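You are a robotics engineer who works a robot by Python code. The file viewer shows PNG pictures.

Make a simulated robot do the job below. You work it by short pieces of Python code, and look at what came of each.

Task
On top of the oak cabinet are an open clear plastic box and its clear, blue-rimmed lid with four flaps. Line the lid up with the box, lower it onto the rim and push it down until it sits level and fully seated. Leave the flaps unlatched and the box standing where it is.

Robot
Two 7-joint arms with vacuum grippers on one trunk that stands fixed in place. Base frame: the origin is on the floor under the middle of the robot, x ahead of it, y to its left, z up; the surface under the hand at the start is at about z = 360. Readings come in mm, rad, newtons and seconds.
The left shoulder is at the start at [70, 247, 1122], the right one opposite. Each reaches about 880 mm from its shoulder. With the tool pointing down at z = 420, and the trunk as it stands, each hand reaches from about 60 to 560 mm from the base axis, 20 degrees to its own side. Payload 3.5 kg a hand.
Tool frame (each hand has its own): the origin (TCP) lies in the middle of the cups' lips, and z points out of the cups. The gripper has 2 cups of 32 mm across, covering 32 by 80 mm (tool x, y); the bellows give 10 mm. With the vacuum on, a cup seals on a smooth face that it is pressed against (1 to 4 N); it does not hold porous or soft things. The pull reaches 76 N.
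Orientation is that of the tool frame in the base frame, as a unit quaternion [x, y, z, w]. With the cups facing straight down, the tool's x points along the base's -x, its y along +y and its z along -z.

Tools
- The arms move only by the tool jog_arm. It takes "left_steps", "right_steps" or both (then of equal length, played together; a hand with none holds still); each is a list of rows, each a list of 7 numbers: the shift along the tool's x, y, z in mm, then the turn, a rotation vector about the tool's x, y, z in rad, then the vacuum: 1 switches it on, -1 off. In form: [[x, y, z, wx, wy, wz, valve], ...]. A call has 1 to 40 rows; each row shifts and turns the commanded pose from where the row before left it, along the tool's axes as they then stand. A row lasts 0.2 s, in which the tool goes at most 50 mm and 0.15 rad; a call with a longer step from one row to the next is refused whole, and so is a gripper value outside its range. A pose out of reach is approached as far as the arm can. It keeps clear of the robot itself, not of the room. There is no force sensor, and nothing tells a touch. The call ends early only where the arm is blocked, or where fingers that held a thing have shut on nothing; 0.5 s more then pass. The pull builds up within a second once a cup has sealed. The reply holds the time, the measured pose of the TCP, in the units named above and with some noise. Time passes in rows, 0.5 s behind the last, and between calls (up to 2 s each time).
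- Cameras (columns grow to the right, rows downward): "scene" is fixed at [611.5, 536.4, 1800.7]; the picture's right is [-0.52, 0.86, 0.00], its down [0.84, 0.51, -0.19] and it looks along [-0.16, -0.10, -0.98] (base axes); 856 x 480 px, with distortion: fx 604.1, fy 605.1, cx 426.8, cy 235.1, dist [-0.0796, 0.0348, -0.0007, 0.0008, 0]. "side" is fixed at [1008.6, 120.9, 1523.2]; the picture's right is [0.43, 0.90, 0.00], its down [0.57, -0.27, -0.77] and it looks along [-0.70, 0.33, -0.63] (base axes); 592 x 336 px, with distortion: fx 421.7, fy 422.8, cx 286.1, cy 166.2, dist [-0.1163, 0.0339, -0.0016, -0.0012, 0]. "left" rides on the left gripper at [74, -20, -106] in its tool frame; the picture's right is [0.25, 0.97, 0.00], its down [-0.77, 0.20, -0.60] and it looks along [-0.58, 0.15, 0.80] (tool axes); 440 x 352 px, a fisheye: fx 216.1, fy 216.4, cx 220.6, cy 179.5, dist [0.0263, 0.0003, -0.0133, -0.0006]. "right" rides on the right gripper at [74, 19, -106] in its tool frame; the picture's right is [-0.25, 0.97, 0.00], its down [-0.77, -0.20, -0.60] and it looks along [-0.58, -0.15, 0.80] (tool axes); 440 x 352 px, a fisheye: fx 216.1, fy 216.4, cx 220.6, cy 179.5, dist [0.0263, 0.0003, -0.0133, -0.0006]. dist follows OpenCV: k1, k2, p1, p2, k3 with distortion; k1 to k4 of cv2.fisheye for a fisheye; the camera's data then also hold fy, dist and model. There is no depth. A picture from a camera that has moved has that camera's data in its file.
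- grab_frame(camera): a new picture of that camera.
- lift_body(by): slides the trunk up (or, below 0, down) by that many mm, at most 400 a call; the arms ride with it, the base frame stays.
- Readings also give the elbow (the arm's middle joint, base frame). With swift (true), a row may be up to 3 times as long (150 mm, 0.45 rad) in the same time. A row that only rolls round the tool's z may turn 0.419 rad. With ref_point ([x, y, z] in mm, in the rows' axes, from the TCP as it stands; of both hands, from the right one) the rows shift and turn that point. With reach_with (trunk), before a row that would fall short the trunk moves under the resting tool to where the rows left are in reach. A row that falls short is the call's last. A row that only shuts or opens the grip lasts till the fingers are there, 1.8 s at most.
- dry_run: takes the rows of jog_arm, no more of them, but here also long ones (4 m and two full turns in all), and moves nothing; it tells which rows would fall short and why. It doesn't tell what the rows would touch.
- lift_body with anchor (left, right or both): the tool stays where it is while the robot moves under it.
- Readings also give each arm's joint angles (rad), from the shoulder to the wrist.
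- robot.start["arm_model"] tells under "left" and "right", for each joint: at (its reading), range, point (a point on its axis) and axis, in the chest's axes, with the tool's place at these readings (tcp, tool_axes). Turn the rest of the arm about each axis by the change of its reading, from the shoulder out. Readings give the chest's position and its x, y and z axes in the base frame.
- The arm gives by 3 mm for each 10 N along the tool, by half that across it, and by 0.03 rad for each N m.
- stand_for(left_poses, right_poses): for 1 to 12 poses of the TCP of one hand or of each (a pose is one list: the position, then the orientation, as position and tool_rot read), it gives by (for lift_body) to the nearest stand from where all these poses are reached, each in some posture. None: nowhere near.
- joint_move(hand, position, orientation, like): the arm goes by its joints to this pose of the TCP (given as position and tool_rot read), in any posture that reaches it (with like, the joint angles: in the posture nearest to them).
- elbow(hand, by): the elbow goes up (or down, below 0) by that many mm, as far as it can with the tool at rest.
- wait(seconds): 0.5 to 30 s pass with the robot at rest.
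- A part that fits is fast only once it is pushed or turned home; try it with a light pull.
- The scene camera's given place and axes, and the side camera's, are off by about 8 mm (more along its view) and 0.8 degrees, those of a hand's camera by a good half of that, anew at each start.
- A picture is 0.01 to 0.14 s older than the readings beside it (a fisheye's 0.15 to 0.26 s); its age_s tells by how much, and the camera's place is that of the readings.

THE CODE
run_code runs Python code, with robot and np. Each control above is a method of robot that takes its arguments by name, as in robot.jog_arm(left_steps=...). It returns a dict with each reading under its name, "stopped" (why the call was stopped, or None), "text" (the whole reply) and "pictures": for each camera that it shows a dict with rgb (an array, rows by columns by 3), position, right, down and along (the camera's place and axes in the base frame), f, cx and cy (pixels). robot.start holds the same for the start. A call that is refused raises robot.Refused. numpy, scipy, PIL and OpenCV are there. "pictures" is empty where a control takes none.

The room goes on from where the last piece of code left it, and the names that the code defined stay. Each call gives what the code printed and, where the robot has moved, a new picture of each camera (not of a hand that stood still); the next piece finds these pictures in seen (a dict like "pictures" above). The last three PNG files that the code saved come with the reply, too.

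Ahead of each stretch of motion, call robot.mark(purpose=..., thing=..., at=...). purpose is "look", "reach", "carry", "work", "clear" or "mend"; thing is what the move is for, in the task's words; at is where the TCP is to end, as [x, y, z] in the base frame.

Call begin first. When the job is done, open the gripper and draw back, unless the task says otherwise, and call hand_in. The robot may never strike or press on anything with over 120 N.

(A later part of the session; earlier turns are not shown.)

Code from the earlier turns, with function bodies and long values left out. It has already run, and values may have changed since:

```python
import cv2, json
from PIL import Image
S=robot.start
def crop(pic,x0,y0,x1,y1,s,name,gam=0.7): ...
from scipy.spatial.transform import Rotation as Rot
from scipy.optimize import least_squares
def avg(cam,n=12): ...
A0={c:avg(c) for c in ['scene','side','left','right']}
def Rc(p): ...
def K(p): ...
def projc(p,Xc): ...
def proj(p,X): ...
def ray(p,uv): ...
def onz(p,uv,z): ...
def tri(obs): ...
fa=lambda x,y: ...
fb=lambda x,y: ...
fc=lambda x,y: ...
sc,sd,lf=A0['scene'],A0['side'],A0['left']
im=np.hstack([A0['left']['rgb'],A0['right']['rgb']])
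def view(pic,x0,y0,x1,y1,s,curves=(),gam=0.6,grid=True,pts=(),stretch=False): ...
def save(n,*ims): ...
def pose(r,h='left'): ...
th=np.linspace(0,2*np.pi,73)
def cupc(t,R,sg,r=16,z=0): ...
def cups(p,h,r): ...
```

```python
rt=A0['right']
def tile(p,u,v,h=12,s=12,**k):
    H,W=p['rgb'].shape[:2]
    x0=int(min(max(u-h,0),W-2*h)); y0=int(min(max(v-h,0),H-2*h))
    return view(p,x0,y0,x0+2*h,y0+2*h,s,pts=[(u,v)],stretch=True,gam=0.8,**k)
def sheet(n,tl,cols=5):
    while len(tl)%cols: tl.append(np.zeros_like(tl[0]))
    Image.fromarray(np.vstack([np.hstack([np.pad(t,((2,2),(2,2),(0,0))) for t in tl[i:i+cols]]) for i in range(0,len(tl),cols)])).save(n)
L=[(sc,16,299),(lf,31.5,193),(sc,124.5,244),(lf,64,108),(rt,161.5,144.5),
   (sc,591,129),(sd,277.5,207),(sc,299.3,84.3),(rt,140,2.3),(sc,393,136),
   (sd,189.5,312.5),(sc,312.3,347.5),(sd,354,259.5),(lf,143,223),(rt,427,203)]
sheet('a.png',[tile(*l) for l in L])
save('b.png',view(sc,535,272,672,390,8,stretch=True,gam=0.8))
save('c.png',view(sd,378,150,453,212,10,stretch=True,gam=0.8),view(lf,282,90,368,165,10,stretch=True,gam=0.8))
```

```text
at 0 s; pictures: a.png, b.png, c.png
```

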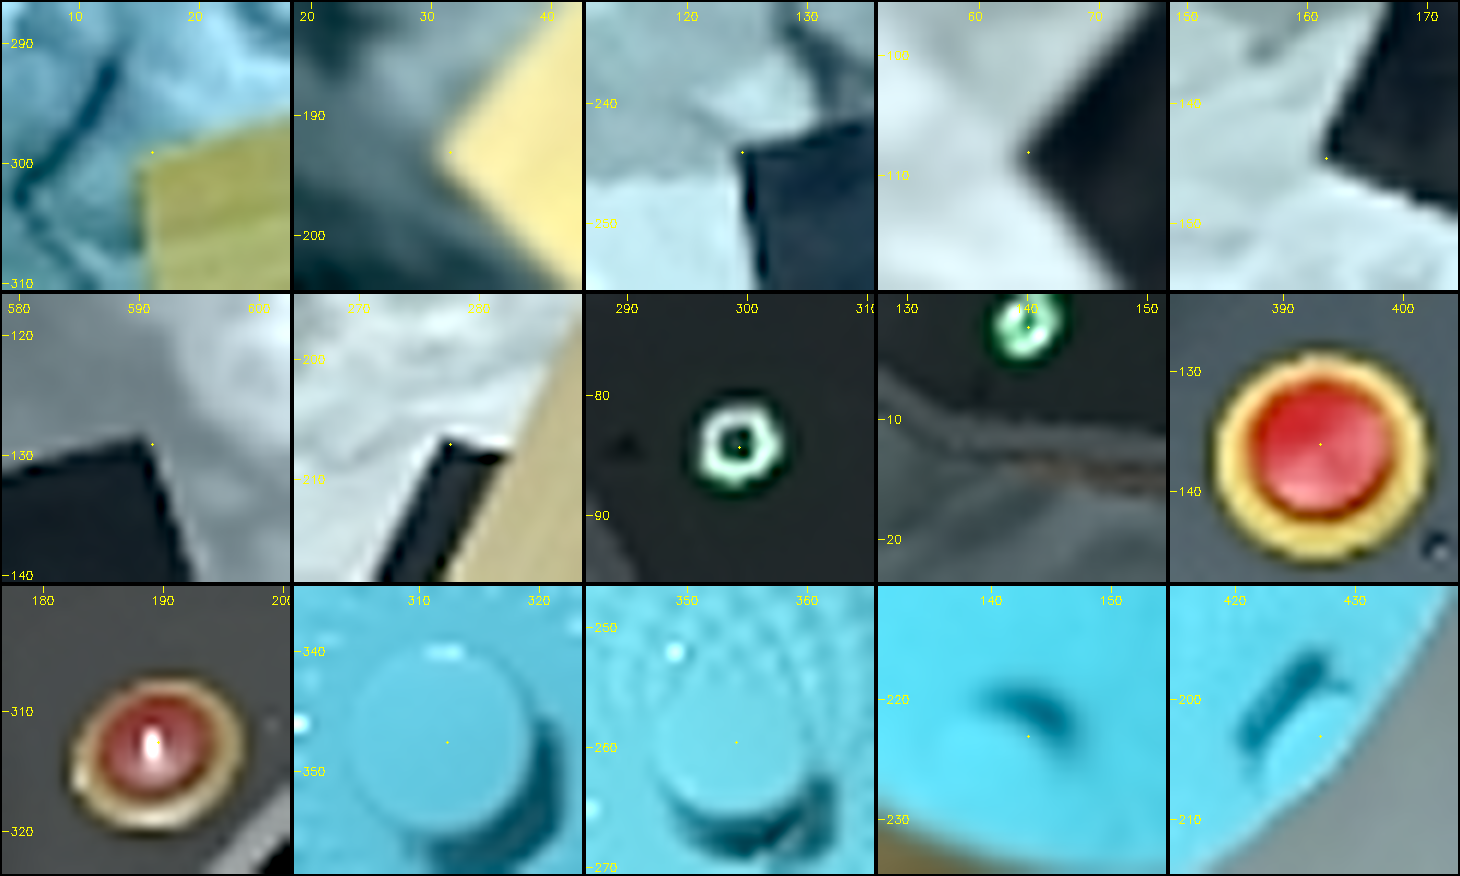

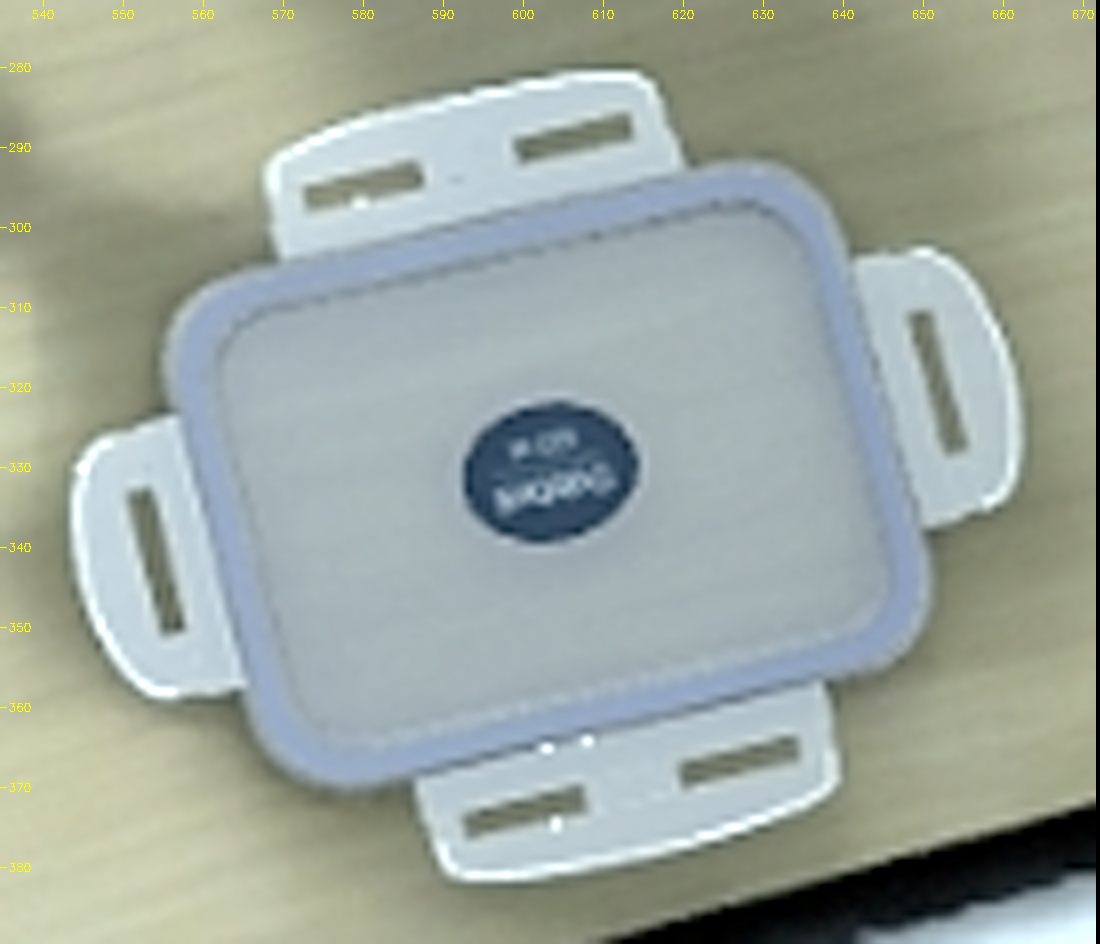

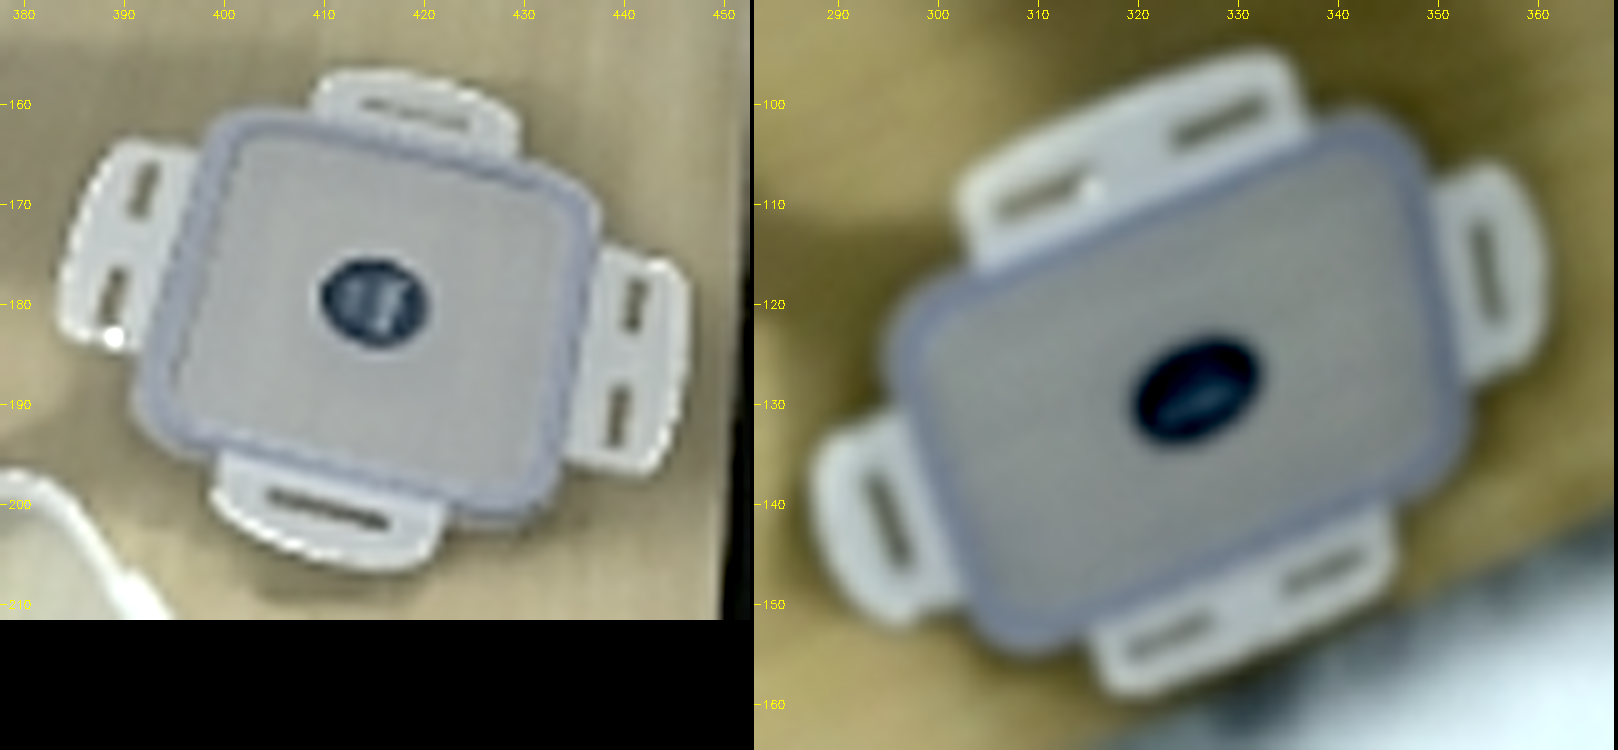

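```python
save('a.png',view(sc,400,265,515,382,9,stretch=True,gam=0.8))
save('b.png',view(sd,336,190,416,265,12,stretch=True,gam=0.8))
save('c.png',view(lf,198,114,270,178,12,stretch=True,gam=0.8),view(rt,400,55,440,135,10,stretch=True,gam=0.8))
```

```text
at 0 s; pictures: a.png, b.png, c.png
```

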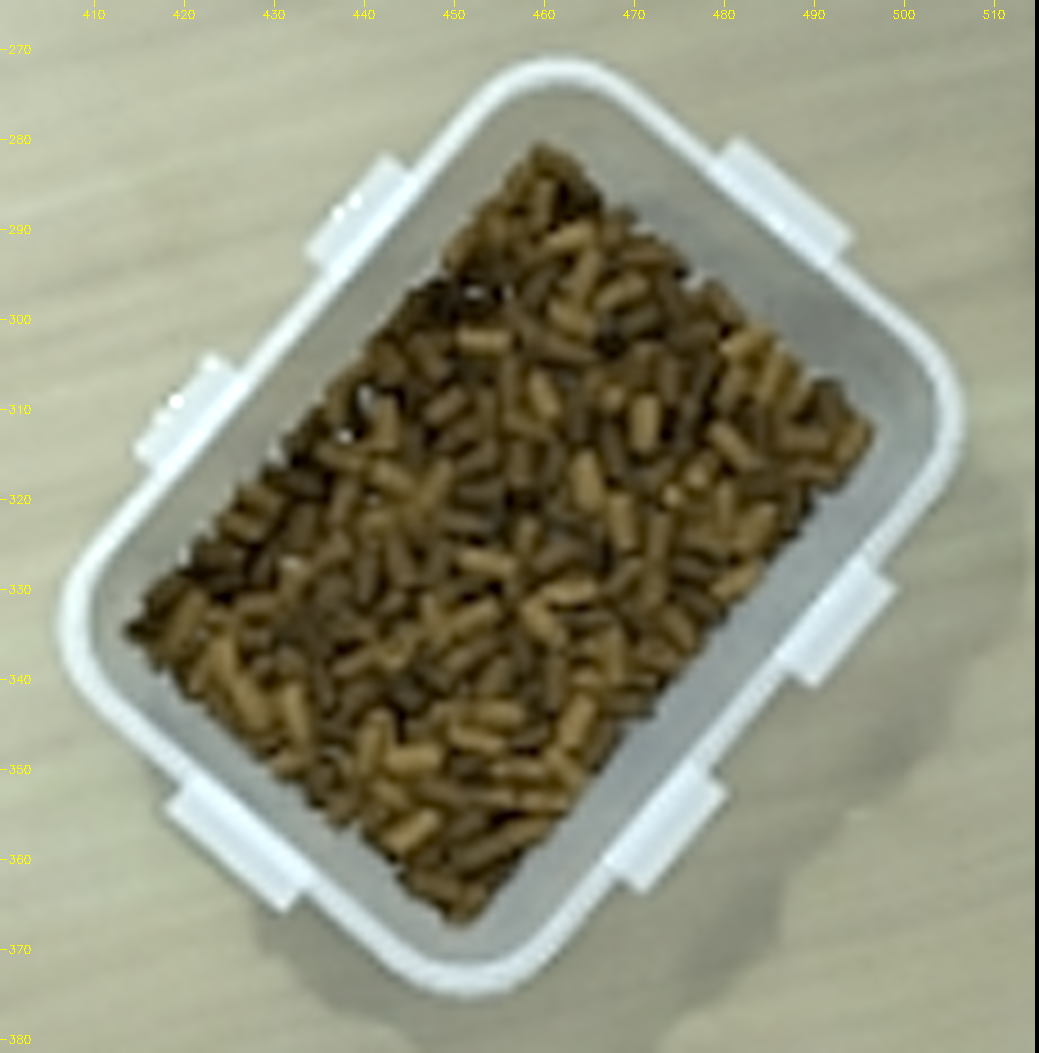

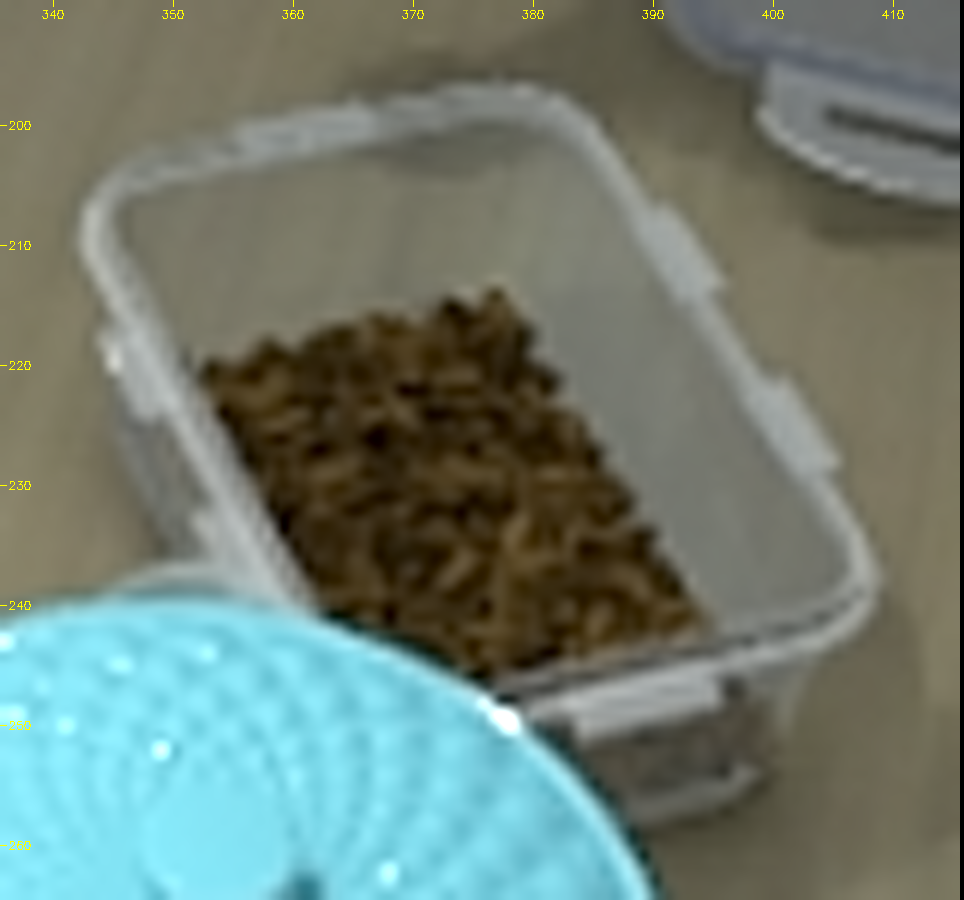

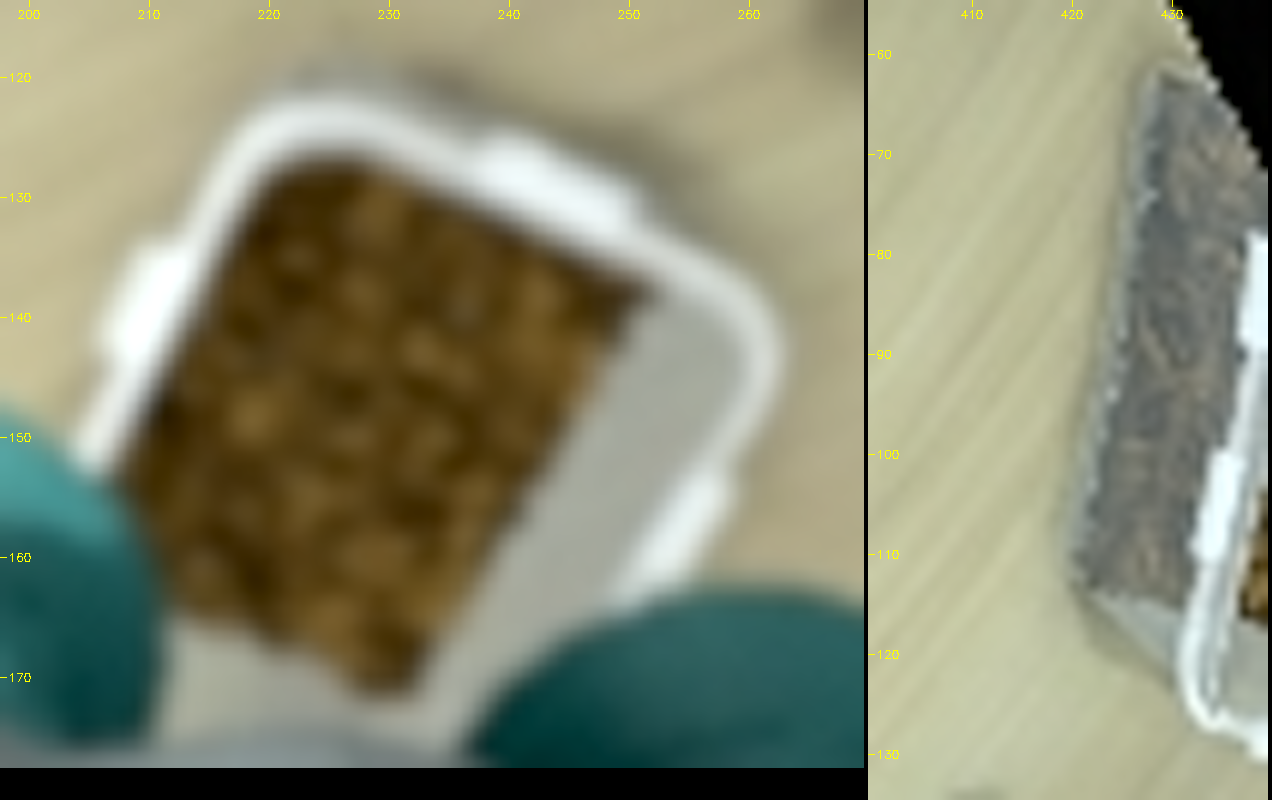

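```python
def V(x0,y0,s,off=0): return lambda x,y:np.array([x0+(x-off+.5)/s-.5,y0+(y+.5)/s-.5])
MO={'left':(np.array([74,-20,-106.]),),'right':(np.array([74,19,-106.]),)}
# mount rotation in the tool frame (rows right, down, along)
Rdown=np.diag([-1.,1,-1])
for h in MO:
    t,R=pose(S,h); print(h,(A0[h]['position']-t)@R,(Rc(A0[h])@R).round(4))
par={};pri={}
def addp(n,v,sig=None,mean=None):
    par[n]=np.atleast_1d(np.array(v,float)); 
    if sig is not None: pri[n]=(par[n].copy() if mean is None else np.array(mean,float),np.ones(len(par[n]))*np.array(sig,float))
dg=np.pi/180
addp('scene',np.zeros(6),[5,5,9,.5*dg,.5*dg,.5*dg]); addp('side',np.zeros(6),[5,5,9,.5*dg,.5*dg,.5*dg])
addp('left',np.zeros(6),[3,3,5,.3*dg,.3*dg,.3*dg]); addp('right',np.zeros(6),[3,3,5,.3*dg,.3*dg,.3*dg])
views={}
def addview(n,cam,pic,st=None): views[n]=dict(cam=cam,pic=pic,R=Rc(pic),st=st)
stations={}
def addst(n,r,h,pic=None):
    t,R=pose(r,h)
    if pic is not None: t=(t+(pic['position']-R@MO[h][0]))/2
    stations[n]=(t,R,h); addp('st'+n,np.zeros(6),[.6,.6,.6,.0012,.0012,.0012])
def stp(n,q):
    t,R,h=stations[n]; e=q['st'+n]; return t+e[:3],Rot.from_rotvec(e[3:]).as_matrix()@R
RM={h:Rc(A0[h])@pose(S,h)[1] for h in MO}
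def campose(n,q):
    v=views[n]; e=q[v['cam']]
    if v['st'] is None: c,R=v['pic']['position'],v['R']
    else:
        t,Rt=stp(v['st'],q); c=t+Rt@MO[v['cam']][0]; R=RM[v['cam']]@Rt.T
    return c+e[:3]@R,Rot.from_rotvec(e[3:]).as_matrix()@R
def pj(n,X,q=None):
    c,R=campose(n,par if q is None else q); return projc(views[n]['pic'],(np.atleast_2d(X)-c)@R.T)
def cal(n):
    c,R=campose(n,par); p=dict(views[n]['pic']); p.update(position=c,right=R[0],down=R[1],along=R[2]); return p
addst('L0',S,'left',lf); addst('R0',S,'right',rt)
addview('sc0','scene',sc);addview('sd0','side',sd);addview('lf0','left',lf,'L0');addview('rt0','right',rt,'R0')
def place(o,X):
    c,s=np.cos(o[3]),np.sin(o[3]); return np.atleast_2d(X)@np.array([[c,s,0],[-s,c,0],[0,0,1]])+o[:3]
addp('lid',[444,753,840,44*dg]); addp('slot',[64,21,80,0],[10,10,10,5])
addp('box',[552,548,885,80*dg]); addp('lug',[53,10,31,69,12.5,-5],[10,10,10,10,10,.01])
obs=[]  # (view, fn(q)->X, uv, sigma)
def free(name,ol,sig=.4):
    X,_=tri([(cal(n),uv) for n,uv in ol]); addp(name,X)
    for n,uv in ol: obs.append((n,lambda q,name=name:q[name],np.array(uv,float),sig,name))
free('cab',[('sc0',(14.3,299.2)),('lf0',(29.7,193))],.6)
free('mat1',[('sc0',(123.8,243.7)),('lf0',(63,108)),('rt0',(160.8,144.8))])
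free('mat2',[('sc0',(590.6,128.5)),('sd0',(277,206.3))])
free('led',[('sc0',(299.2,84.1)),('rt0',(139.9,1.9))])
free('estop',[('sc0',(393.1,137.1)),('sd0',(189.5,313.4))])
free('knob',[('sc0',(311.8,347.3)),('sd0',(353.6,258.7)),('rt0',(426.6,203.6))],.6)
def lidpt(k,obj='lid'):
    if k=='c': return lambda q:place(q[obj],[0,0,0])
    a,b=k
    if a==0: return lambda q:place(q[obj],[0,b*q['slot'][2],q['slot'][3]])
    return lambda q:place(q[obj],[a*q['slot'][0],b*q['slot'][1],q['slot'][3]])
keys=['c',(-1,-1),(-1,1),(1,-1),(1,1),(0,-1),(0,1)]
def lidobs(n,f,l,sig=.25):
    for k,u in zip(keys,l):
        if u is not None: obs.append((n,lidpt(k),f(*u),sig,'lid'+str(k)))
lidobs('sc0',V(535,272,8),[(551,472),(363,186),(574,138),(524,811),(739,761),(157,561),(937,381)])
lidobs('sd0',V(378,150,10),[(373,303),(113,296),(145,190),(618,416),(635,305),(328,509),(416,114)])
lidobs('lf0',V(282,90,10,754),[(1196,390),(1041,197),(1220,123),(1168,639),(1323,573),(888,522),(1488,273)])
def lugpt(k):
    a,b,c=k  # side a,b ; c: outer(1)/inner(0) end, or x sign for end lugs
    if a==0: return lambda q:place(q['box'],[c*q['lug'][4],b*q['lug'][3],q['lug'][5]])
    return lambda q:place(q['box'],[a*q['lug'][0],b*q['lug'][1+c],q['lug'][5]])
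def lugobs(n,f,d,sig=.35):
    for k,u in d.items(): obs.append((n,lugpt(k),f(*u),sig,'lug'+str(k)))
lugobs('sc0',V(400,265,9),{(-1,1,1):(386,153),(-1,1,0):(305,249),(-1,-1,0):(212,353),(-1,-1,1):(133,451),(1,1,1):(896,590),(1,1,0):(812,689),(1,-1,0):(726,793),(1,-1,1):(641,893),(0,1,-1):(738,137),(0,1,1):(854,239),(0,-1,-1):(165,808),(0,-1,1):(283,912)},.25)
lugobs('sd0',V(336,190,12),{(1,1,1):(668,202),(1,1,0):(724,283),(1,-1,0):(785,376),(1,-1,1):(841,463),(0,-1,-1):(580,735),(0,-1,1):(722,700),(-1,1,1):(100,335),(-1,1,0):(138,416)},.5)
lugobs('lf0',V(198,114,12),{(0,1,-1):(490,122),(0,1,1):(643,195),(-1,1,1):(148,238),(-1,1,0):(100,345)},.8)
def cuppt(st,sg):
    def f(q):
        t,R=stp(st,q); return t+R@np.array([0,24.*sg,0])
    return f
tmp=[('sc0','L0',1,(509.75,180.2)),('sc0','R0',1,(205.4,104.4)),('sd0','L0',-1,(311.8,80.1)),('sd0','L0',1,(334.7,74.6)),('sd0','R0',-1,(111.2,209.3)),('sd0','R0',1,(142.1,200)),('lf0','L0',-1,(184.7,168)),('lf0','L0',1,(258.5,184)),('rt0','R0',-1,(183,183.5)),('rt0','R0',1,(266.6,166))]
for n,st,sg,uv in tmp: obs.append((n,cuppt(st,sg),np.array(uv),.7,'cup'))
eobs={}  # name -> (view, fn(q)->X, uv, normals, sigma)
def solve(verbose=True):
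    names=list(par); idx=np.cumsum([0]+[len(par[n]) for n in names])
    un=lambda x:{n:x[idx[i]:idx[i+1]] for i,n in enumerate(names)}
    def res(x):
        q=un(x); r=[(q[n]-m)/s for n,(m,s) in pri.items()]
        cp={n:campose(n,q) for n in views}
        for n,f,uv,s,_ in obs:
            c,R=cp[n]; r.append((projc(views[n]['pic'],(np.atleast_2d(f(q))-c)@R.T)[0]-uv)/s)
        for n,f,uv,nr,s in eobs.values():
            c,R=cp[n]; r.append(((projc(views[n]['pic'],(f(q)-c)@R.T)-uv)*nr).sum(1)/s)
        return np.concatenate(r)
    o=least_squares(res,np.concatenate([par[n] for n in names]),loss='soft_l1',f_scale=2,x_scale='jac',max_nfev=25)
    par.update(un(o.x)); C=np.linalg.pinv(o.jac.T@o.jac,rcond=1e-15); sdv=un(np.sqrt(np.diag(C)))
    global COV,IDX; COV=C; IDX={n:np.arange(idx[i],idx[i+1]) for i,n in enumerate(names)}
    if verbose:
        print('cost',o.cost,len(o.fun))
        np.set_printoptions(suppress=True,linewidth=200)
        for n in names: print(n,par[n].round(4),'+-',sdv[n].round(4))
    return sdv
solve()
for n,f,uv,s,nm in obs:
    e=pj(n,f(par))[0]-uv
    if np.abs(e).max()>s: print(n,nm,e.round(2))
print(par['lid'][3]/dg,par['box'][3]/dg)
```

```text
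left [  72.8  -18.5 -108. ] [[ 2.535e-01  9.673e-01 -9.000e-04]
 [-7.714e-01  2.016e-01 -6.035e-01]
 [-5.836e-01  1.537e-01  7.973e-01]]
right [  74.7          20.41095939 -105.45938904] [[-2.524e-01  9.676e-01  7.000e-04]
 [-7.711e-01 -2.007e-01 -6.042e-01]
 [-5.845e-01 -1.530e-01  7.968e-01]]
cost 25.4471204946099 184
scene [-8.0871 -3.0639 -3.6601 -0.0058  0.0016 -0.0056] +- [2.6148 2.1666 2.4141 0.0028 0.0033 0.0026]
side [  4.5789  -1.6913 -10.4013  -0.0039   0.0029  -0.0045] +- [2.3548 2.5101 2.1777 0.0033 0.003  0.0024]
left [-1.5934 -1.0601 -4.7883  0.0028 -0.0074  0.008 ] +- [0.5691 0.5894 1.2374 0.0036 0.0031 0.0032]
right [-0.9078 -1.033  10.764   0.0035  0.0036 -0.0003] +- [0.5109 0.5239 1.1963 0.0036 0.0032 0.0034]
stL0 [ 0.2227 -0.0701 -0.0747  0.0001 -0.0001  0.0005] +- [0.5859 0.5876 0.5779 0.0012 0.0012 0.0012]
stR0 [-0.2803  0.1207  0.0071 -0.0002 -0.0002 -0.0001] +- [0.5932 0.5914 0.5753 0.0012 0.0012 0.0012]
lid [443.0563 747.4838 847.5577   0.7526] +- [1.57   1.9685 2.3978 0.0031]
slot [62.4268 22.0694 80.4613  0.8837] +- [0.3029 0.1951 0.4493 0.6463]
box [553.1452 541.1616 899.4333   1.3967] +- [1.1118 1.1245 1.6022 0.0031]
lug [55.5958 11.4195 32.6979 73.4074 12.8929 -5.    ] +- [0.2395 0.1953 0.2202 0.3217 0.1892 0.01  ]
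cab [893.3825 -97.8465 844.1908] +- [2.9627 3.9452 5.3044]
mat1 [ 777.8419 -254.5283  358.2874] +- [3.5852 5.0848 8.0727]
mat2 [-75.3409 595.6836 363.6232] +- [6.3226 3.4505 9.3164]
led [ 171.4891 -152.5782  256.8307] +- [ 7.7312  9.5278 24.2813]
estop [171.8257 153.4495 259.6631] +- [4.6906 2.6597 9.4394]
knob [ 685.5613  393.7615 1007.0681] +- [1.1538 1.0892 1.5241]
lf0 cab [0.61 0.15]
lf0 mat1 [-0.72  0.  ]
sc0 lidc [-0.28 -0.06]
lf0 lidc [-0.04  0.26]
lf0 lid(-1, -1) [ 0.36 -0.26]
sc0 lug(-1, -1, 0) [0.34 0.  ]
sc0 lug(0, 1, 1) [ 0.05 -0.27]
lf0 lug(0, 1, -1) [0.58 1.07]
43.11869524731315 80.02250753438611
at 0 s; pictures: none, as the robot has not moved
```

```python
def Ryaw(y): return Rot.from_euler('z',y).as_matrix()@Rdown
cmd=[stp('L0',par)[0].copy(),Rdown.copy()]
def mkrows(poses,start=None):
    t,R=cmd if start is None else start; rows=[]
    for p,Rn,v in poses:
        p=np.array(p,float)
        rows.append([*map(float,R.T@(p-t)),*map(float,Rot.from_matrix(R.T@Rn).as_rotvec()),v]); t,R=p,Rn
    return rows,[t,R]
log=[]
def go(poses):
    rows,end=mkrows(poses); r=robot.jog_arm(left_steps=rows); cmd[:]=end
    t,R=pose(r); log.append((end[0].copy(),end[1].copy(),{k:v for k,v in r.items() if k!='pictures'}))
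    print(r['text']); print('stopped',r['stopped'],'cmd',end[0].round(2),'err',(t-end[0]).round(2),Rot.from_matrix(R@end[1].T).as_rotvec().round(4))
    return r
lid=par['lid'];box=par['box']
loc=lambda o,X:(np.atleast_2d(X)-o[:3])@Rot.from_euler('z',o[3]).as_matrix()
print('back edge',loc(lid,onz(cal('sc0'),[(574,399),(680,370)],842)), 'wall',loc(lid,onz(cal('sd0'),[(454,200),(457,160)],842)))
print('pitcher in box frame',loc(box,par['knob']))
pl=[(lid[:3]+[0,0,60],Ryaw(lid[3]),-1),(lid[:3]+[0,0,-5],Ryaw(lid[3]),1),(lid[:3]+[0,0,90],Ryaw(lid[3]),1),(box[:3]+[0,0,40],Ryaw(box[3]),1),(box[:3]+[0,0,-25],Ryaw(box[3]),1),(box[:3]+[-50,0,160],Ryaw(box[3]),-1)]
print(robot.dry_run(left_steps=mkrows(pl)[0]))
```

```text
back edge [[ 92.43612622 -70.40773734  -5.55766478]
 [ 86.98559434 105.42067816  -5.55766478]] wall [[100.33430595 -33.9690003   -5.55766478]
 [ 96.57510651 130.3692607   -5.55766478]]
pitcher in box frame [[-122.22820859 -155.95224535  107.63477756]]
{'stopped': None, 'text': 'every row is in reach', 'every row is in reach': '', 'pictures': {}}
at 0 s; pictures: scene, side
```

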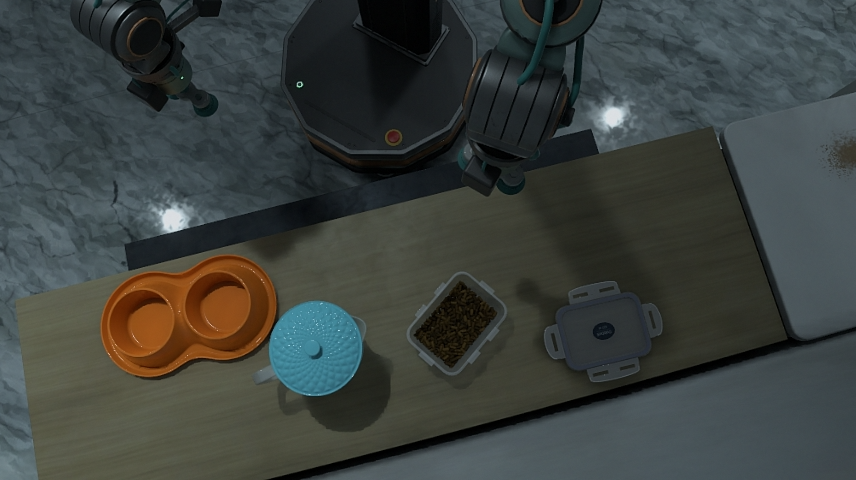

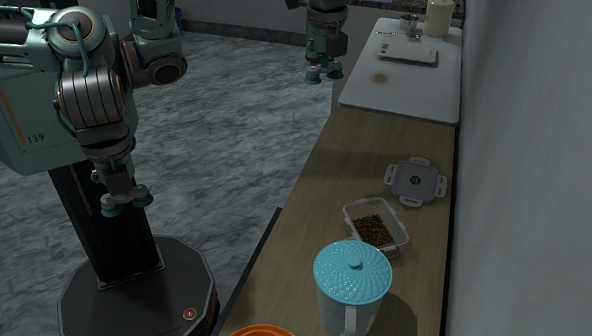

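```python
def bez(P,s):
    P=[np.array(p,float) for p in P]
    while len(P)>1: P=[a+(b-a)*s for a,b in zip(P[:-1],P[1:])]
    return P[0]
ease=lambda n:[(1-np.cos(np.pi*(i+1)/n))/2 for i in range(n)]
p0=cmd[0].copy(); pre=lid[:3]+[0,0,45]
B=[p0,lid[:3]+[0,-20,200],pre]
ylid=lid[3]
smid=0.42
pm=bez(B,smid); print(pm)
Rm=Ryaw(ylid*smid*1.2); c=pm+Rm@MO['left'][0]
print(projc(lf,(place(box,[[50,70,0],[-50,70,0],[-50,-70,0],[50,-70,0]])-c)@(RM['left']@Rm.T).T))
robot.mark(purpose='reach',thing='clear, blue-rimmed lid',at=[float(round(x,1)) for x in lid[:3]])
r1=go([(bez(B,s*smid),Ryaw(ylid*smid*1.2*s),-1) for s in ease(8)])
A1={c:avg(c) for c in ['scene','side','left']}
```

```text
[ 431.60743212  649.83718192 1061.68290614]
[[164.70172222 116.16859049]
 [108.58122465  68.52901858]
 [ 68.05086757 139.20234047]
 [114.66169213 175.39947907]]
time: 2.2
left_position: [431.3, 647.1, 1062.2]
left_tool_rot: [-0.188, 0.982, -0.002, -0.001]
left_joint angles: [2.524, 0.365, -1.016, 1.408, -0.679, -1.002, -0.044]
left_elbow: [270.6, 397.7, 1377.1]
right_position: [494.0, 94.6, 1082.0]
right_tool_rot: [0.0, 1.0, 0.001, 0.0]
right_joint angles: [2.342, -0.248, 1.138, 1.236, 1.223, -0.908, -0.094]
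right_elbow: [324.4, -132.3, 1348.6]
left joints allow a turn about the tool's z of: [3.316, -4.189]
trunk travel left (down, up): [-618.0, 222.0]
chest position: [2.0, 0.7, 1122.6]
chest axes: [[1.0, 0.0, -0.0001], [0.0, 1.0, -0.0004], [0.0001, 0.0004, 1.0]]
stopped None cmd [ 431.61  649.84 1061.68] err [-0.31 -2.74  0.52] [-0.0043  0.0012 -0.001 ]
at 2 s; pictures: scene, left, side
```

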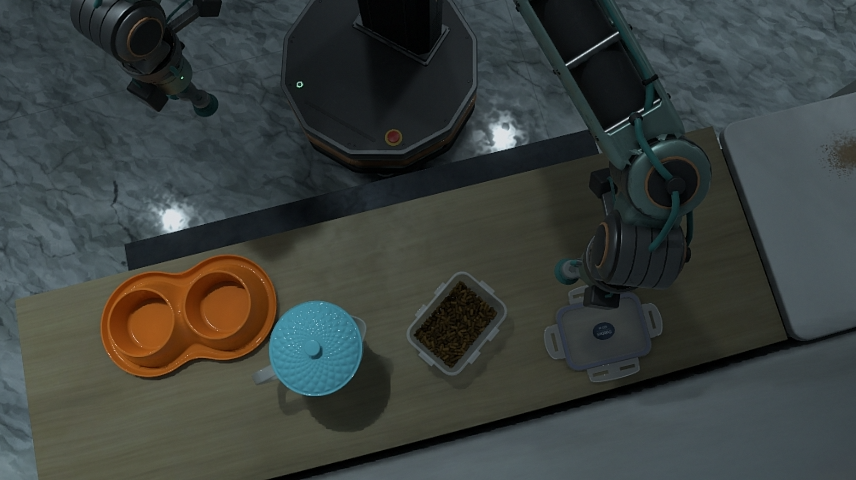

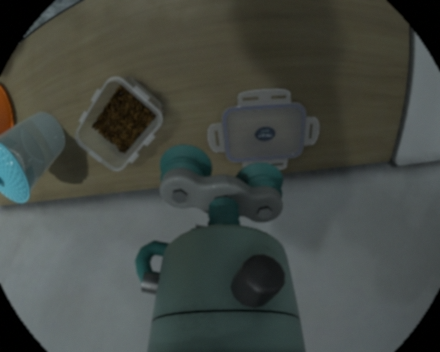

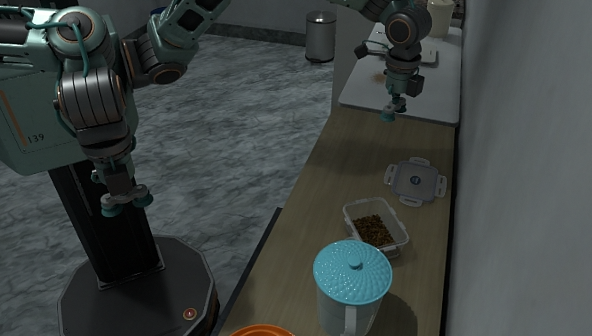

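```python
def campic2tool(p,h='left'):
    R=(RM[h].T@Rc(p)).T; return p['position']-R@MO[h][0],R
for p in [r1['pictures'].get('left'),A1['left'],seen['left'],robot.grab_frame(camera='left')['pictures']['left']]:
    if p is None: continue
    t,R=campic2tool(p); print(t.round(2),Rot.from_matrix(R@cmd[1].T).as_rotvec().round(4),p['position'],(p['position']-pose(r1)[0])@R)
addst('L1',r1,'left',A1['left'])
addview('sc1','scene',A1['scene']);addview('sd1','side',A1['side']);addview('lf1','left',A1['left'],'L1')
lugk=[(a,b,c) for a in(-1,1) for b in(-1,1) for c in(0,1)]+[(0,b,c) for b in(-1,1) for c in(-1,1)]
def mp(n,obj='lid'): return [pj(n,lugpt(k)(par))[0] for k in lugk]+[pj(n,lidpt(k,obj)(par))[0] for k in keys]
def cupv(n,st): return [pj(n,cupc(*stp(st,par),s)) for s in(-1,1)]
save('a.png',view(A1['left'],68,68,172,178,9,pts=mp('lf1'),stretch=True,gam=.8))
save('b.png',view(A1['left'],200,80,328,178,9,pts=mp('lf1'),stretch=True,gam=.8))
save('c.png',view(A1['scene'],545,250,595,295,12,cupv('sc1','L1')),view(A1['side'],370,85,420,130,12,cupv('sd1','L1')))
```

```text
[ 431.43  648.92 1063.33] [-0.0035  0.0018  0.0002] [ 370.3  603.3 1169.6] [  73.20412426  -18.36140095 -107.13643239]
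[ 431.43  648.92 1063.33] [-0.0035  0.0018  0.0002] [ 370.3  603.3 1169.6] [  73.20412426  -18.36140095 -107.13643239]
[ 431.43  648.92 1063.33] [-0.0035  0.0018  0.0002] [ 370.3  603.3 1169.6] [  73.20412426  -18.36140095 -107.13643239]
at 2 s; pictures: a.png, b.png, c.png
```

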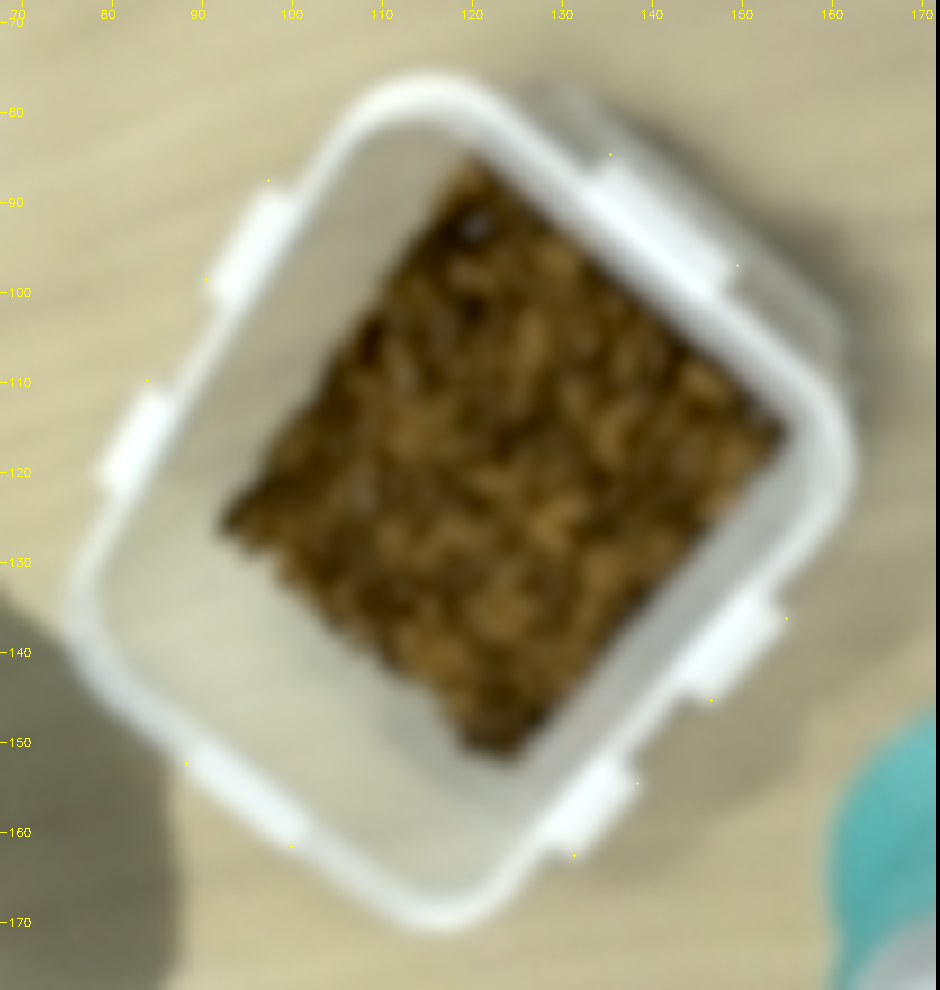

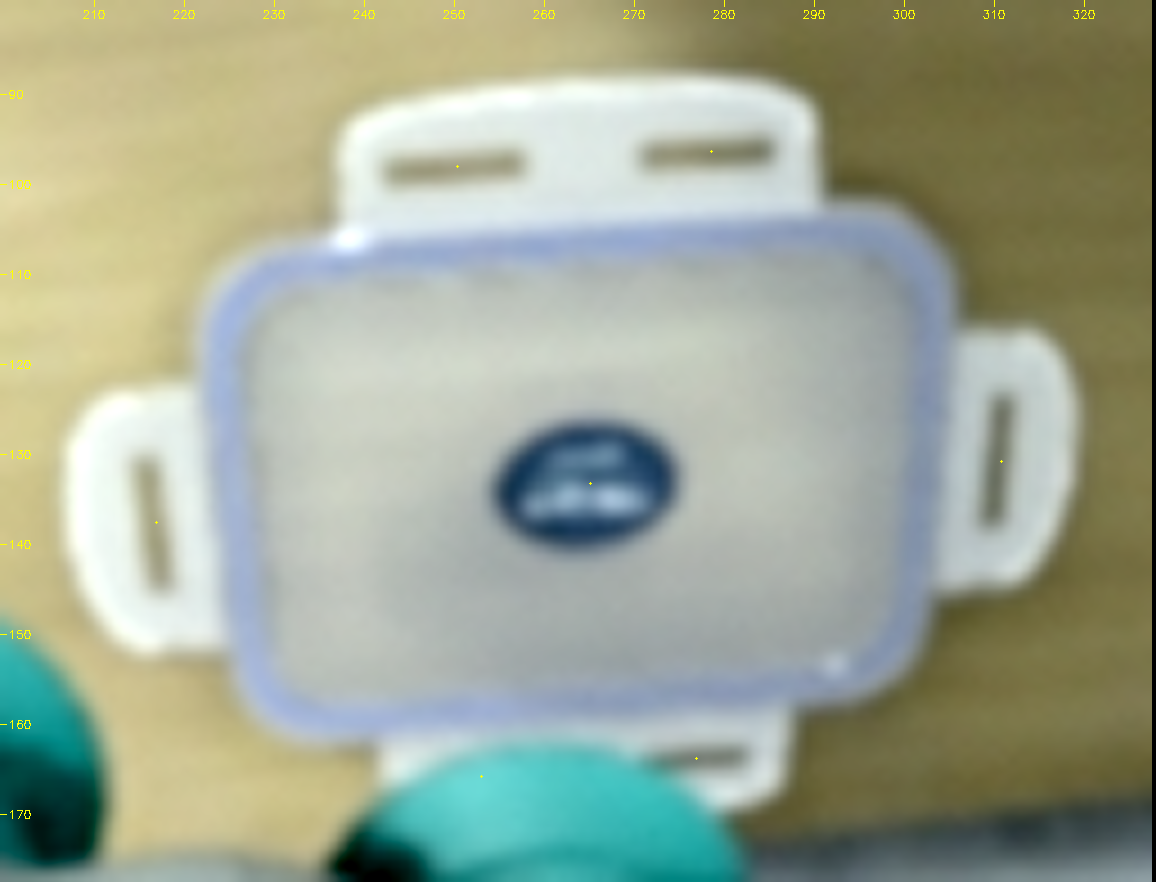

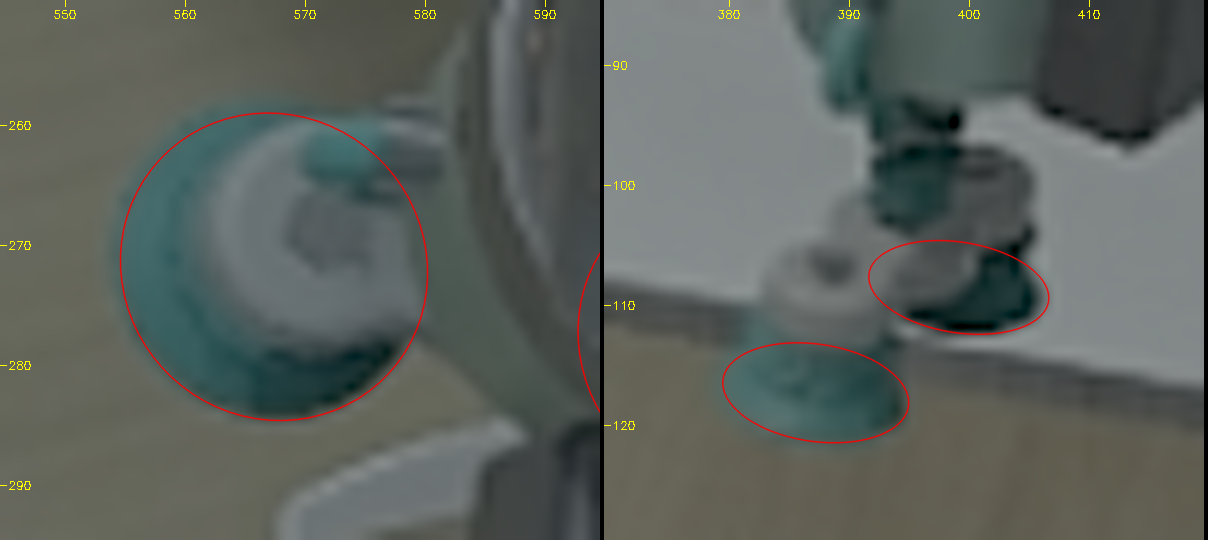

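```python
from scipy.ndimage import map_coordinates, gaussian_filter1d
lidobs('lf1',V(200,80,9),[(586,484),(453,168),(707,153),None,None,(153,523),(997,461)])
lugobs('lf1',V(68,68,9),{(-1,1,1):(265,187),(-1,1,0):(203,286),(-1,-1,0):(144,387),(-1,-1,1):(95,478),(1,1,1):(787,622),(1,1,0):(712,704),(1,-1,0):(638,786),(1,-1,1):(574,859),(0,-1,-1):(184,769),(0,-1,1):(289,851)},.6)
def edgefit(name,n,fn,sig,rng=2.0,mask=None,sign=0,minG=2.0,chan=None):
    """fn(q)->Nx3 ordered curve; finds the strongest edge along each normal"""
    im=views[n]['pic'].get('rgbf'); uv=pj(n,fn(par))
    tg=np.gradient(uv,axis=0); tg/=np.linalg.norm(tg,axis=1)[:,None]+1e-9; nr=np.c_[tg[:,1],-tg[:,0]]
    nr*=np.sign(((uv-uv.mean(0))*nr).sum(1).mean())
    s=np.arange(-rng-1,rng+1.01,.1); pts=uv[:,None,:]+s[None,:,None]*nr[:,None,:]
    pr=np.stack([np.mean([map_coordinates(im[...,c],[pts[...,1]+k*tg[:,None,1],pts[...,0]+k*tg[:,None,0]],order=3,mode='nearest') for k in(-.7,0,.7)],0) for c in range(3)],-1)
    g=gaussian_filter1d(pr,4,axis=1,order=1)*10
    G=np.linalg.norm(g,axis=2) if sign==0 else sign*(g@np.array([.58,.58,.58] if chan is None else chan))
    G=G[:,10:-10]; ss=s[10:-10]; k=G.argmax(1); ok=(k>0)&(k<len(ss)-1)&(G.max(1)>minG)
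    if mask is not None: ok&=mask(uv,nr)
    m=uv+ss[k][:,None]*nr; ii=np.where(ok)[0]
    eobs[name]=(n,lambda q:fn(q)[ii],m[ii],nr[ii],sig); return m[ii]
addp('cup',[16,-.5],[.3,.5])
def cupfn(st,sg): return lambda q:cupc(*stp(st,q),sg,q['cup'][0],q['cup'][1])[::2]
def arc(a0,a1): return lambda uv,nr:((np.degrees(np.arctan2(nr[:,1],nr[:,0]))-a0)%360)<((a1-a0)%360)
obs[:]=[o for o in obs if o[4]!='cup']
CU=[('sc0','L0',1,10,160),('sc0','L0',-1,125,225),('sc0','R0',1,-50,160),('sd0','L0',-1,0,170),('sd0','L0',1,0,180),('sd0','R0',-1,0,170),('sd0','R0',1,-20,140),('lf0','L0',-1,195,360),('lf1','L1',-1,180,360),('lf1','L1',1,220,345),('rt0','R0',-1,195,320),('rt0','R0',1,175,345),('sc1','L1',-1,50,260),('sd1','L1',-1,10,170),('sd1','L1',1,0,110)]
for it in range(2):
    for n,st,sg,a0,a1 in CU: edgefit(f'cup{n}{st}{sg}',n,cupfn(st,sg),.6,1.5,arc(a0,a1))
    solve(it==1)
for k,(n,f,uv,nr,s) in eobs.items():
    e=((pj(n,f(par))-uv)*nr).sum(1); print(k,len(e),e.mean().round(2),e.std().round(2))
for n,f,uv,s,nm in obs:
    e=pj(n,f(par))[0]-uv
    if np.abs(e).max()>s: print(n,nm,e.round(2))
```

```text
cost 41.54290603726236 447
scene [-7.5316 -3.4024 -6.6056 -0.0048  0.0023 -0.0066] +- [1.6763 1.7124 1.3395 0.0023 0.0021 0.0015]
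side [  3.9618  -2.256  -13.4271  -0.0037   0.0018  -0.0051] +- [1.6757 2.0803 1.357  0.0027 0.002  0.0017]
left [-1.9531 -0.5563 -5.9118  0.0042 -0.0082  0.0042] +- [0.3031 0.4538 0.5918 0.0025 0.0021 0.0017]
right [-1.0025 -1.2429 10.9015  0.0048  0.0051 -0.0019] +- [0.3575 0.4588 0.6075 0.003  0.0028 0.0024]
stL0 [ 0.2461 -0.1742 -0.6719 -0.0004 -0.0004  0.0008] +- [0.4288 0.4292 0.4772 0.0011 0.0011 0.0011]
stR0 [-0.5055  0.0877  0.2055 -0.0001 -0.0002 -0.0001] +- [0.5863 0.5604 0.5558 0.0012 0.0012 0.0012]
lid [444.1009 748.4387 848.1362   0.7513] +- [0.8644 0.946  1.2848 0.0022]
slot [62.5713 22.1214 80.6606  0.891 ] +- [0.195  0.153  0.28   0.5503]
box [554.1557 541.578  900.1241   1.3959] +- [0.6768 0.5894 0.9823 0.0021]
lug [55.7395 11.4496 32.7911 73.593  12.9169 -5.    ] +- [0.1588 0.1814 0.1856 0.2246 0.1805 0.01  ]
cab [ 896.0446 -102.1719  840.8892] +- [2.3335 3.3735 4.6527]
mat1 [ 780.1752 -259.3572  352.1431] +- [2.8939 4.4619 7.2146]
mat2 [-74.1452 596.4923 364.2369] +- [4.42   2.2024 7.0052]
led [ 173.231  -151.3483  260.8934] +- [ 6.4715  8.4587 20.9705]
estop [172.8797 153.4388 260.2449] +- [3.4515 1.9414 7.0319]
knob [ 686.5459  393.6404 1007.2318] +- [0.8576 0.809  1.4179]
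stL1 [0.1785 0.1403 0.3023 0.0005 0.0005 0.0001] +- [0.4837 0.4916 0.5265 0.0011 0.0011 0.0011]
cup [16.3264 -0.4854] +- [0.0881 0.4919]
cupsc0L01 15 0.01 0.07
cupsc0L0-1 10 -0.01 0.15
cupsc0R01 21 -0.01 0.07
cupsd0L0-1 18 -0.15 0.18
cupsd0L01 17 0.07 0.08
cupsd0R0-1 18 -0.1 0.14
cupsd0R01 17 0.12 0.13
cuplf0L0-1 17 -0.0 0.19
cuplf1L1-1 18 0.11 0.11
cuplf1L11 13 -0.12 0.32
cuprt0R0-1 14 0.0 0.17
cuprt0R01 17 -0.03 0.22
cupsc1L1-1 21 -0.14 0.13
cupsd1L1-1 17 0.09 0.24
cupsd1L11 12 0.15 0.13
lf0 mat1 [-0.98  0.1 ]
rt0 mat1 [-0.41 -0.14]
sc0 lidc [-0.29 -0.04]
lf0 lid(-1, -1) [ 0.34 -0.23]
lf0 lid(0, 1) [-0.27 -0.  ]
sc0 lug(-1, -1, 0) [0.31 0.  ]
sc0 lug(0, 1, 1) [ 0.04 -0.29]
lf0 lug(0, 1, -1) [0.62 1.28]
at 2 s; pictures: none, as the robot has not moved
```

```python
lid=par['lid'].copy(); box=par['box'].copy()
p0=cmd[0].copy(); y0=ylid*smid*1.2
pre=lid[:3]+[0.3,2.2,25]
B=[p0,pre+[0,-8,95],pre]
r2=go([(bez(B,s),Ryaw(y0+(lid[3]-y0)*min(1,s*1.15)),-1) for s in ease(10)])
A2={c:avg(c) for c in ['scene','side','left']}
addst('L2',r2,'left',A2['left'])
addview('sc2','scene',A2['scene']);addview('sd2','side',A2['side']);addview('lf2','left',A2['left'],'L2')
t,R=campic2tool(A2['left']); print((A2['left']['position']-pose(r2)[0])@R,Rot.from_matrix(R@cmd[1].T).as_rotvec().round(4))
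save('a.png',view(A2['left'],60,20,400,270,4,pts=mp('lf2'),stretch=True,gam=.8))
save('c.png',view(A2['scene'],535,272,672,390,6,cupv('sc2','L2')),view(A2['side'],378,140,453,212,10,cupv('sd2','L2')))
```

```text
time: 4.6
left_position: [444.9, 750.5, 871.7]
left_tool_rot: [-0.366, 0.931, -0.002, 0.0]
left_joint angles: [2.112, 0.775, -0.695, 0.998, -0.466, -0.913, 0.164]
left_elbow: [291.4, 510.8, 1225.4]
right_position: [494.2, 94.4, 1082.0]
right_tool_rot: [0.0, 1.0, 0.001, 0.0]
right_joint angles: [2.342, -0.248, 1.138, 1.236, 1.223, -0.908, -0.094]
right_elbow: [324.4, -132.3, 1348.6]
left joints allow a turn about the tool's z of: [4.189, -4.538]
trunk travel left (down, up): [-618.0, 222.0]
chest position: [2.1, 0.6, 1122.6]
chest axes: [[1.0, 0.0, -0.0002], [0.0, 1.0, -0.0002], [0.0002, 0.0002, 1.0]]
stopped None cmd [444.4  750.64 873.14] err [ 0.5  -0.14 -1.44] [-0.0037 -0.0015 -0.0022]
[  74.05830414  -19.10180191 -106.79259689] [-0.0035 -0.0028 -0.0035]
at 5 s; pictures: scene, left, side, a.png, c.png
```

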